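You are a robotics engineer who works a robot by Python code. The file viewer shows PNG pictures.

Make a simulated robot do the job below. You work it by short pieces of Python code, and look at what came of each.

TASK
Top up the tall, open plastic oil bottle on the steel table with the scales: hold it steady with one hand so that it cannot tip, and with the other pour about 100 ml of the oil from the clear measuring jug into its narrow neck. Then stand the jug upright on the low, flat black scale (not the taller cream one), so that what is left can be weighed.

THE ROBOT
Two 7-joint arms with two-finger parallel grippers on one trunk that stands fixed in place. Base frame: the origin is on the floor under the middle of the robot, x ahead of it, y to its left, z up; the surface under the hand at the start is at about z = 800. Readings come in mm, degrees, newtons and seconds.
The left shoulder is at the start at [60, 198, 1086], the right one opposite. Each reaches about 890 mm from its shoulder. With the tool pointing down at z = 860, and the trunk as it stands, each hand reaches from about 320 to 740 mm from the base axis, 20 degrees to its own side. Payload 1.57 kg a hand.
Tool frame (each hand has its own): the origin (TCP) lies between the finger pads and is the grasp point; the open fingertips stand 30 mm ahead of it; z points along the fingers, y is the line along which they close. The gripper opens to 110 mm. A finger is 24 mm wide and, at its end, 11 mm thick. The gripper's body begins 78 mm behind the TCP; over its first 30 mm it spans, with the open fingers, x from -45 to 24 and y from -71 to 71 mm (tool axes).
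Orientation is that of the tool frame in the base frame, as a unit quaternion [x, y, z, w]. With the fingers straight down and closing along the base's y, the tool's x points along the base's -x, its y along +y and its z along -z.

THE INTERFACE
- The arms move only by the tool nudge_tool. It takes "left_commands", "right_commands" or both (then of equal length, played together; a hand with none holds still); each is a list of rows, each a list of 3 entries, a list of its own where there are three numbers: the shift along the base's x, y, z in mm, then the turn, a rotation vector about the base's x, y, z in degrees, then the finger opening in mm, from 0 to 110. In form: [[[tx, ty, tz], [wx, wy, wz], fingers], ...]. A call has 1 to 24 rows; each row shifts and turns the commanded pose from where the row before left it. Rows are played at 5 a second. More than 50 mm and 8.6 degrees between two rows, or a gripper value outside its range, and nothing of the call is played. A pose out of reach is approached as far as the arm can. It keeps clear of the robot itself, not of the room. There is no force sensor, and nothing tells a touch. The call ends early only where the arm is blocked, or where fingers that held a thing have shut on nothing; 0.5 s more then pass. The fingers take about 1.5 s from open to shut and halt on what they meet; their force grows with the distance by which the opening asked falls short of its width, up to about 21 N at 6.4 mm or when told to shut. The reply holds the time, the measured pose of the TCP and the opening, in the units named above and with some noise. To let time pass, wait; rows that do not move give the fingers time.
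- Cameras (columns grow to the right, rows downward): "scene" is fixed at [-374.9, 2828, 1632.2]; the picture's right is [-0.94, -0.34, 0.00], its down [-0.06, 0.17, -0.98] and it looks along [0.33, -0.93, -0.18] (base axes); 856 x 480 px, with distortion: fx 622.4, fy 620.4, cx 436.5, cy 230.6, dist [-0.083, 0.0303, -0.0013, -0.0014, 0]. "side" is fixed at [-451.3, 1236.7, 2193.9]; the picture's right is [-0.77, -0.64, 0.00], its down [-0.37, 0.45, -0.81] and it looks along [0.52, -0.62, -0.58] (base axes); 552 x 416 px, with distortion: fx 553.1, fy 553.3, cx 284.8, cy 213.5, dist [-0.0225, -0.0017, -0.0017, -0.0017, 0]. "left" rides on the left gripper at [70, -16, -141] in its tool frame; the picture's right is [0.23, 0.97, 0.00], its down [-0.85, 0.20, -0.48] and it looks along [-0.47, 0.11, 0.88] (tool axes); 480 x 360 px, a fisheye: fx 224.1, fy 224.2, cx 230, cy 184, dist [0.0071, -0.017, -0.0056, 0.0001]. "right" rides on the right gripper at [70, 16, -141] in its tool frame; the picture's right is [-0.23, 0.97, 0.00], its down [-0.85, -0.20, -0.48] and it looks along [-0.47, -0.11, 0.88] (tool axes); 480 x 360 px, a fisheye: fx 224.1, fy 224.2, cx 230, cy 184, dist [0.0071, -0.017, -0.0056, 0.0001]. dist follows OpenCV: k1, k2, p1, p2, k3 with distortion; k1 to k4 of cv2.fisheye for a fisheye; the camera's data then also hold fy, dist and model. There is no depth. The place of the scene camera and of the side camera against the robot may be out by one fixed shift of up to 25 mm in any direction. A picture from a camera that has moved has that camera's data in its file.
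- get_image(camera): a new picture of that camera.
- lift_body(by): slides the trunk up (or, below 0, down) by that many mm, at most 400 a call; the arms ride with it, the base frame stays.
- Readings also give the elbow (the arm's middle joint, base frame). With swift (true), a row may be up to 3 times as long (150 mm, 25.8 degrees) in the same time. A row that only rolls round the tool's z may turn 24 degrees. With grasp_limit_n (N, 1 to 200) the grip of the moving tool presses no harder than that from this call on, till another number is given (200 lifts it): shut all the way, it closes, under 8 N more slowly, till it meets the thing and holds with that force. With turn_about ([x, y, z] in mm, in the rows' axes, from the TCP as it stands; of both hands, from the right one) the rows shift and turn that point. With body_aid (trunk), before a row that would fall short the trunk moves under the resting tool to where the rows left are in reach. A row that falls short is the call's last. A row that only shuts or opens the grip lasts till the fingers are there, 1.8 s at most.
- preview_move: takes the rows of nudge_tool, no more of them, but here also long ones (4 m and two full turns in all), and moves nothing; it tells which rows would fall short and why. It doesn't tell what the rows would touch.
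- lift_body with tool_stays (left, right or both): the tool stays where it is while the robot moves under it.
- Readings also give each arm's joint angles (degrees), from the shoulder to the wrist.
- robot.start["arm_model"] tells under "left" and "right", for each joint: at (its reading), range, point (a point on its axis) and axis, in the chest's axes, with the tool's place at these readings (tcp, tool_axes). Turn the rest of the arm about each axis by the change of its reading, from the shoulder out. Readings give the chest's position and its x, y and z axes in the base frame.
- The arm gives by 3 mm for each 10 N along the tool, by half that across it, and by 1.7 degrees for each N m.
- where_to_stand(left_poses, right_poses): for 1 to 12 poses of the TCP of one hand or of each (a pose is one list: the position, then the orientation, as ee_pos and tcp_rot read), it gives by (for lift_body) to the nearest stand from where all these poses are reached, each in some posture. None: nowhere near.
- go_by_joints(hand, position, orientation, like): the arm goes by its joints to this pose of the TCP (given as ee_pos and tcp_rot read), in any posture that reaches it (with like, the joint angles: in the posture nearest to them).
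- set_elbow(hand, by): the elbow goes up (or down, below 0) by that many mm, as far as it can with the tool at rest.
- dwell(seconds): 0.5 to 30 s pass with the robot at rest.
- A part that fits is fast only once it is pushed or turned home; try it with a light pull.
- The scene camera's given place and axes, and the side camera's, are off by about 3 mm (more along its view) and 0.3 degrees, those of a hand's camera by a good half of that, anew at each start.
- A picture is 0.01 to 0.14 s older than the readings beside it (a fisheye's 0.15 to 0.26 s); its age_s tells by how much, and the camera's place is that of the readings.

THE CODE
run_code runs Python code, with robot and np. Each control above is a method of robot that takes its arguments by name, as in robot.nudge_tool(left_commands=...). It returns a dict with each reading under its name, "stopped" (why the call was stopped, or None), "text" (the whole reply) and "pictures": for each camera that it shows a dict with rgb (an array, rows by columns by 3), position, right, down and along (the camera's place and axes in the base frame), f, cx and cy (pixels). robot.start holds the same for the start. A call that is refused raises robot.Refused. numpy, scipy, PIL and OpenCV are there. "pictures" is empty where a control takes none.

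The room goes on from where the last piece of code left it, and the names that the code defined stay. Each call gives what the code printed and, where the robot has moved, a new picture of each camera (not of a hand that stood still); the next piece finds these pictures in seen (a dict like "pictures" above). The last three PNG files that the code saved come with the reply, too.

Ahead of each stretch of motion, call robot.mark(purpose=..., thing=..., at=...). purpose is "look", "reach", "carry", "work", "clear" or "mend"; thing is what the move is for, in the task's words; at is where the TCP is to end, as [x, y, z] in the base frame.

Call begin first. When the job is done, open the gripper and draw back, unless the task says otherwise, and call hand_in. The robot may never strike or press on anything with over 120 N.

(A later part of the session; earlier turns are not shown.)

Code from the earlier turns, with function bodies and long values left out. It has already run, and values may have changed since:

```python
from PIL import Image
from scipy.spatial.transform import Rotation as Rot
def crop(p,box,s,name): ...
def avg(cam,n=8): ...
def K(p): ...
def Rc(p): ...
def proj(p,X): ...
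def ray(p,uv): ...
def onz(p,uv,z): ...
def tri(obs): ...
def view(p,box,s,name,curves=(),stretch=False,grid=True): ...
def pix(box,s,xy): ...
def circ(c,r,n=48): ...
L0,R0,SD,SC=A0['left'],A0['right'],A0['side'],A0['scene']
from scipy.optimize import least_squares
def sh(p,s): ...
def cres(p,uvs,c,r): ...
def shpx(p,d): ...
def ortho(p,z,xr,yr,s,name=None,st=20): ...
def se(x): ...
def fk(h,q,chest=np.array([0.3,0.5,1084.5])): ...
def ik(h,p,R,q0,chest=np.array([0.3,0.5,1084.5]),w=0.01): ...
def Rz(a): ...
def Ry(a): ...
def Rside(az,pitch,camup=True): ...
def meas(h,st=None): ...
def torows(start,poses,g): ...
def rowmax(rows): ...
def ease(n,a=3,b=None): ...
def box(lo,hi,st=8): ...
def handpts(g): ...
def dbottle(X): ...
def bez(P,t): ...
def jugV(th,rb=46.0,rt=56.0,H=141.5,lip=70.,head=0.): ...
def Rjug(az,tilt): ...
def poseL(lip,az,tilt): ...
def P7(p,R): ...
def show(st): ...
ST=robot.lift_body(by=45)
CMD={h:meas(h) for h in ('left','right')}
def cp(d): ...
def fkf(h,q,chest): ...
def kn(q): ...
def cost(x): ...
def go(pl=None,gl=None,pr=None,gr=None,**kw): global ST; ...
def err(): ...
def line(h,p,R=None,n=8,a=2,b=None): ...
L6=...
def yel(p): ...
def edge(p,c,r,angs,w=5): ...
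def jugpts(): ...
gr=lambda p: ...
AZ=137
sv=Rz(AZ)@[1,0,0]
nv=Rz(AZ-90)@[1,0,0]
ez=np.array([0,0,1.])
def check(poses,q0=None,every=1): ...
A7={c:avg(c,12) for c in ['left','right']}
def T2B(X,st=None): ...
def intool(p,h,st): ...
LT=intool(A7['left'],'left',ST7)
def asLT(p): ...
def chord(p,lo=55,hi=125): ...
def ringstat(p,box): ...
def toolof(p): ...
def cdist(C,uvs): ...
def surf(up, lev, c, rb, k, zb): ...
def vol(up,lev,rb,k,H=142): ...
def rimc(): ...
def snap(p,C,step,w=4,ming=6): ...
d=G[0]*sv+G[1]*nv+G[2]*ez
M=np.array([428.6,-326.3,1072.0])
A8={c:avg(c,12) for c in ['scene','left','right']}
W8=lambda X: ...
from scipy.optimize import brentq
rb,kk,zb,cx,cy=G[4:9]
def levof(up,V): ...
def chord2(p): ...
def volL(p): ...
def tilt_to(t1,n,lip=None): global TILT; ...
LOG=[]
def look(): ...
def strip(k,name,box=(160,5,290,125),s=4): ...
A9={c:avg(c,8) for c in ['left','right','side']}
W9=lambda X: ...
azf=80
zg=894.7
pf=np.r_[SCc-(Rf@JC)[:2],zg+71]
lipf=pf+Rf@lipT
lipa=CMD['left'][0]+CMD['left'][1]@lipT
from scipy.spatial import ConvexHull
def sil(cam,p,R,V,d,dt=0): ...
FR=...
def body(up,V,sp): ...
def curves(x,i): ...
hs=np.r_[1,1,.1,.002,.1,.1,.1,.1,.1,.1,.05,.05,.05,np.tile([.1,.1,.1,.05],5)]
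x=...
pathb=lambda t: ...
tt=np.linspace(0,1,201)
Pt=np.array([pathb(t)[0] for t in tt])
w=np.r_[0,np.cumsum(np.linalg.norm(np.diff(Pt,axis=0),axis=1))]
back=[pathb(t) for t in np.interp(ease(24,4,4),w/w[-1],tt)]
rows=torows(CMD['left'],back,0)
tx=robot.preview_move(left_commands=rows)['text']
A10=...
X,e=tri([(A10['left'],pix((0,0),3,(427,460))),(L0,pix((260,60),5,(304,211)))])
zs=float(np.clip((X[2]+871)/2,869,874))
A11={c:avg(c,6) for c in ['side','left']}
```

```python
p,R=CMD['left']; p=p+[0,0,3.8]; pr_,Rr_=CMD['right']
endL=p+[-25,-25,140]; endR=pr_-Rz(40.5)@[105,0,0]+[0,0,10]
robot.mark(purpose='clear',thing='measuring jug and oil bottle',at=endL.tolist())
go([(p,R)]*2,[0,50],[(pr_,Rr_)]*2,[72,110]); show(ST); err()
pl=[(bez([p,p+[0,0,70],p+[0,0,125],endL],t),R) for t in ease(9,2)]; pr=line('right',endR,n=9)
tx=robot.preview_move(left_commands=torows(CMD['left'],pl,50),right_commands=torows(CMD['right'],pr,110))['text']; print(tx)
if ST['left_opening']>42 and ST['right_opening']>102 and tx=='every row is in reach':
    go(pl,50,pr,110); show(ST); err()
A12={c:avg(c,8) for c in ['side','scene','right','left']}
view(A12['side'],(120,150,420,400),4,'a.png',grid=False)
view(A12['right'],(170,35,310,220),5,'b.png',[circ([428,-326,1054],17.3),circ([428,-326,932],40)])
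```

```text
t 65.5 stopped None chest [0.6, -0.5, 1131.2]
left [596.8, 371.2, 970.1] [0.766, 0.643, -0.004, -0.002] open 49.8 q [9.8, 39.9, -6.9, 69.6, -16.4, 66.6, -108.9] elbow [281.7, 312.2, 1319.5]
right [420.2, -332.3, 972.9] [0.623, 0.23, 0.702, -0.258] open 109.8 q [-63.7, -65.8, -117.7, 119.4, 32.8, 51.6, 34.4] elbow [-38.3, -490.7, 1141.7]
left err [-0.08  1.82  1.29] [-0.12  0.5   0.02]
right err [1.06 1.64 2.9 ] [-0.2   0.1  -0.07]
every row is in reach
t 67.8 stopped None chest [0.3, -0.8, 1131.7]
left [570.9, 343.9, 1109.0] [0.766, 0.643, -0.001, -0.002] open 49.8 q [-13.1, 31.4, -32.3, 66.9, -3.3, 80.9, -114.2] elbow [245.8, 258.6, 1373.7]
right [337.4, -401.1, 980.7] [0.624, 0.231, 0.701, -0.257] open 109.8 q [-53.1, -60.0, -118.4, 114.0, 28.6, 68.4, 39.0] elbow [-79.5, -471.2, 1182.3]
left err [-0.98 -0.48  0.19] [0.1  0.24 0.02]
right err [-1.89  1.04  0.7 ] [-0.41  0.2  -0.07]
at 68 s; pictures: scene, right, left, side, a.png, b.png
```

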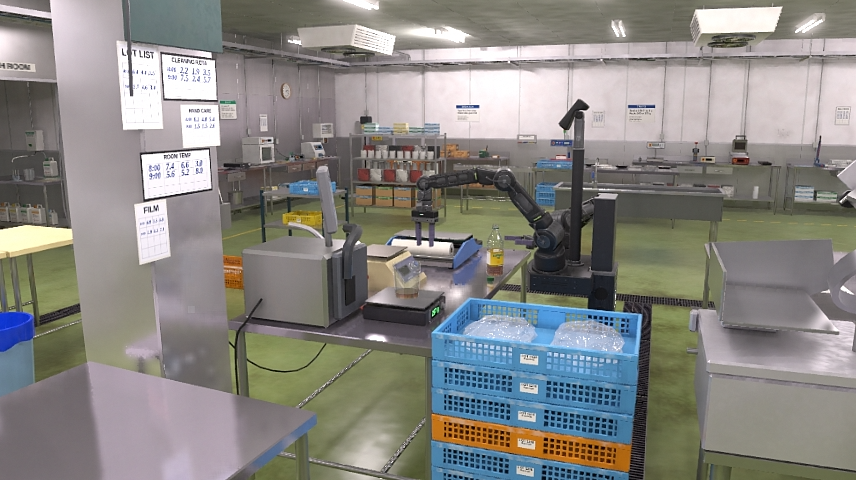

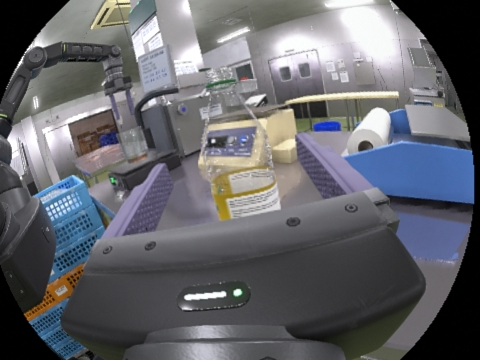

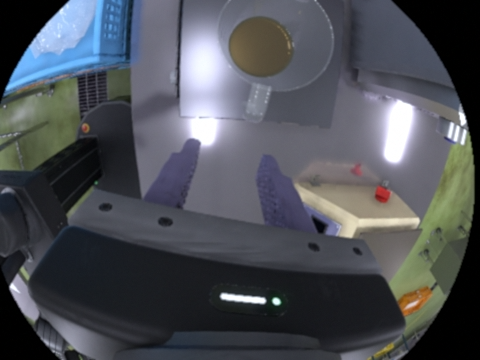

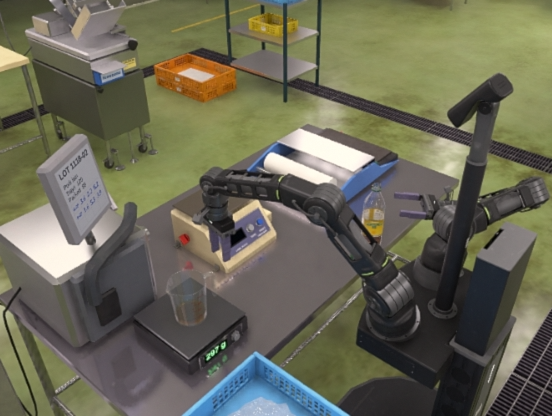

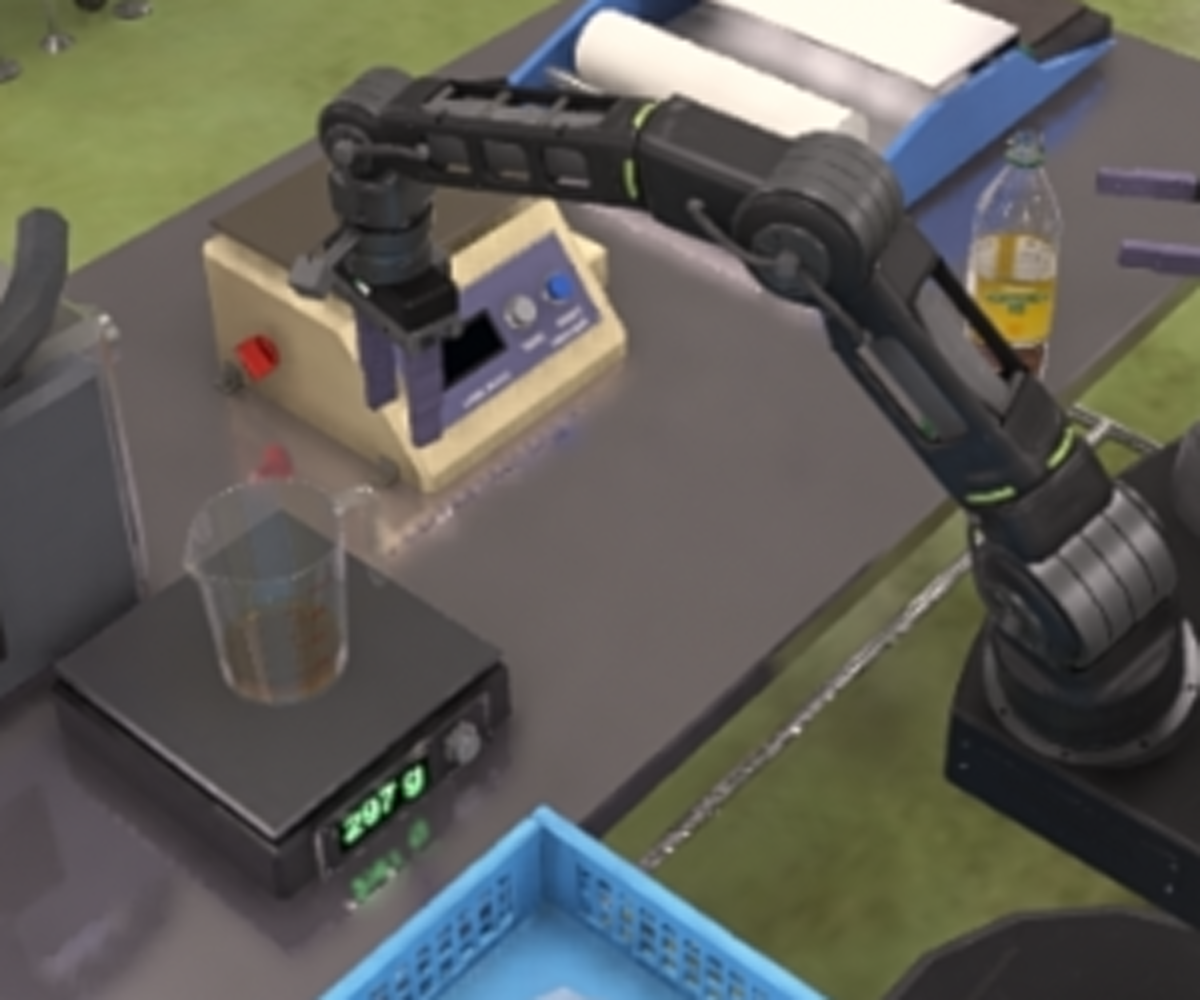

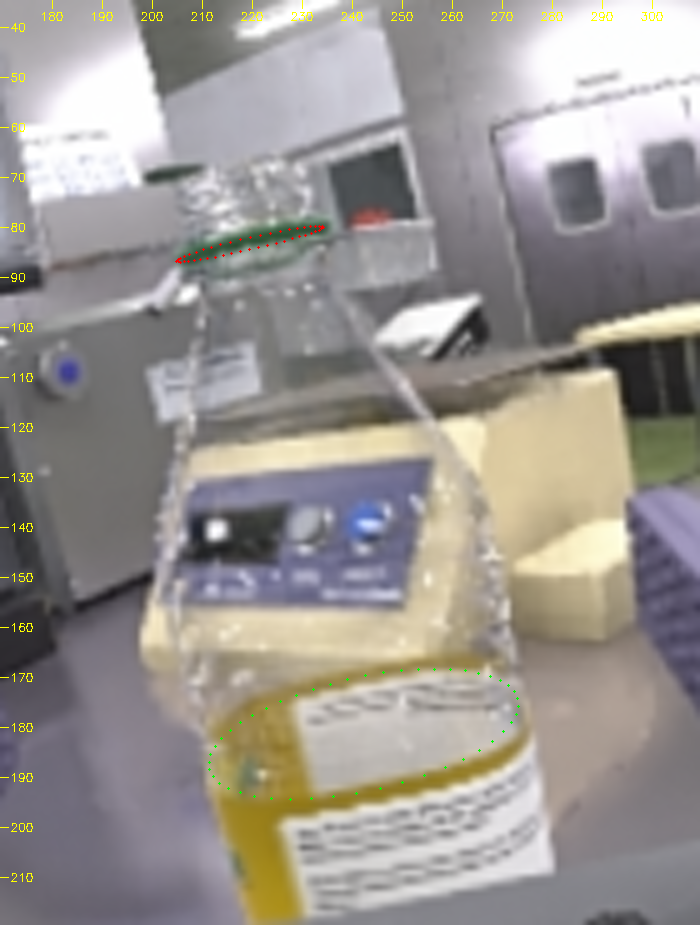

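Request:
hand_in()

```text
Handed in.
```

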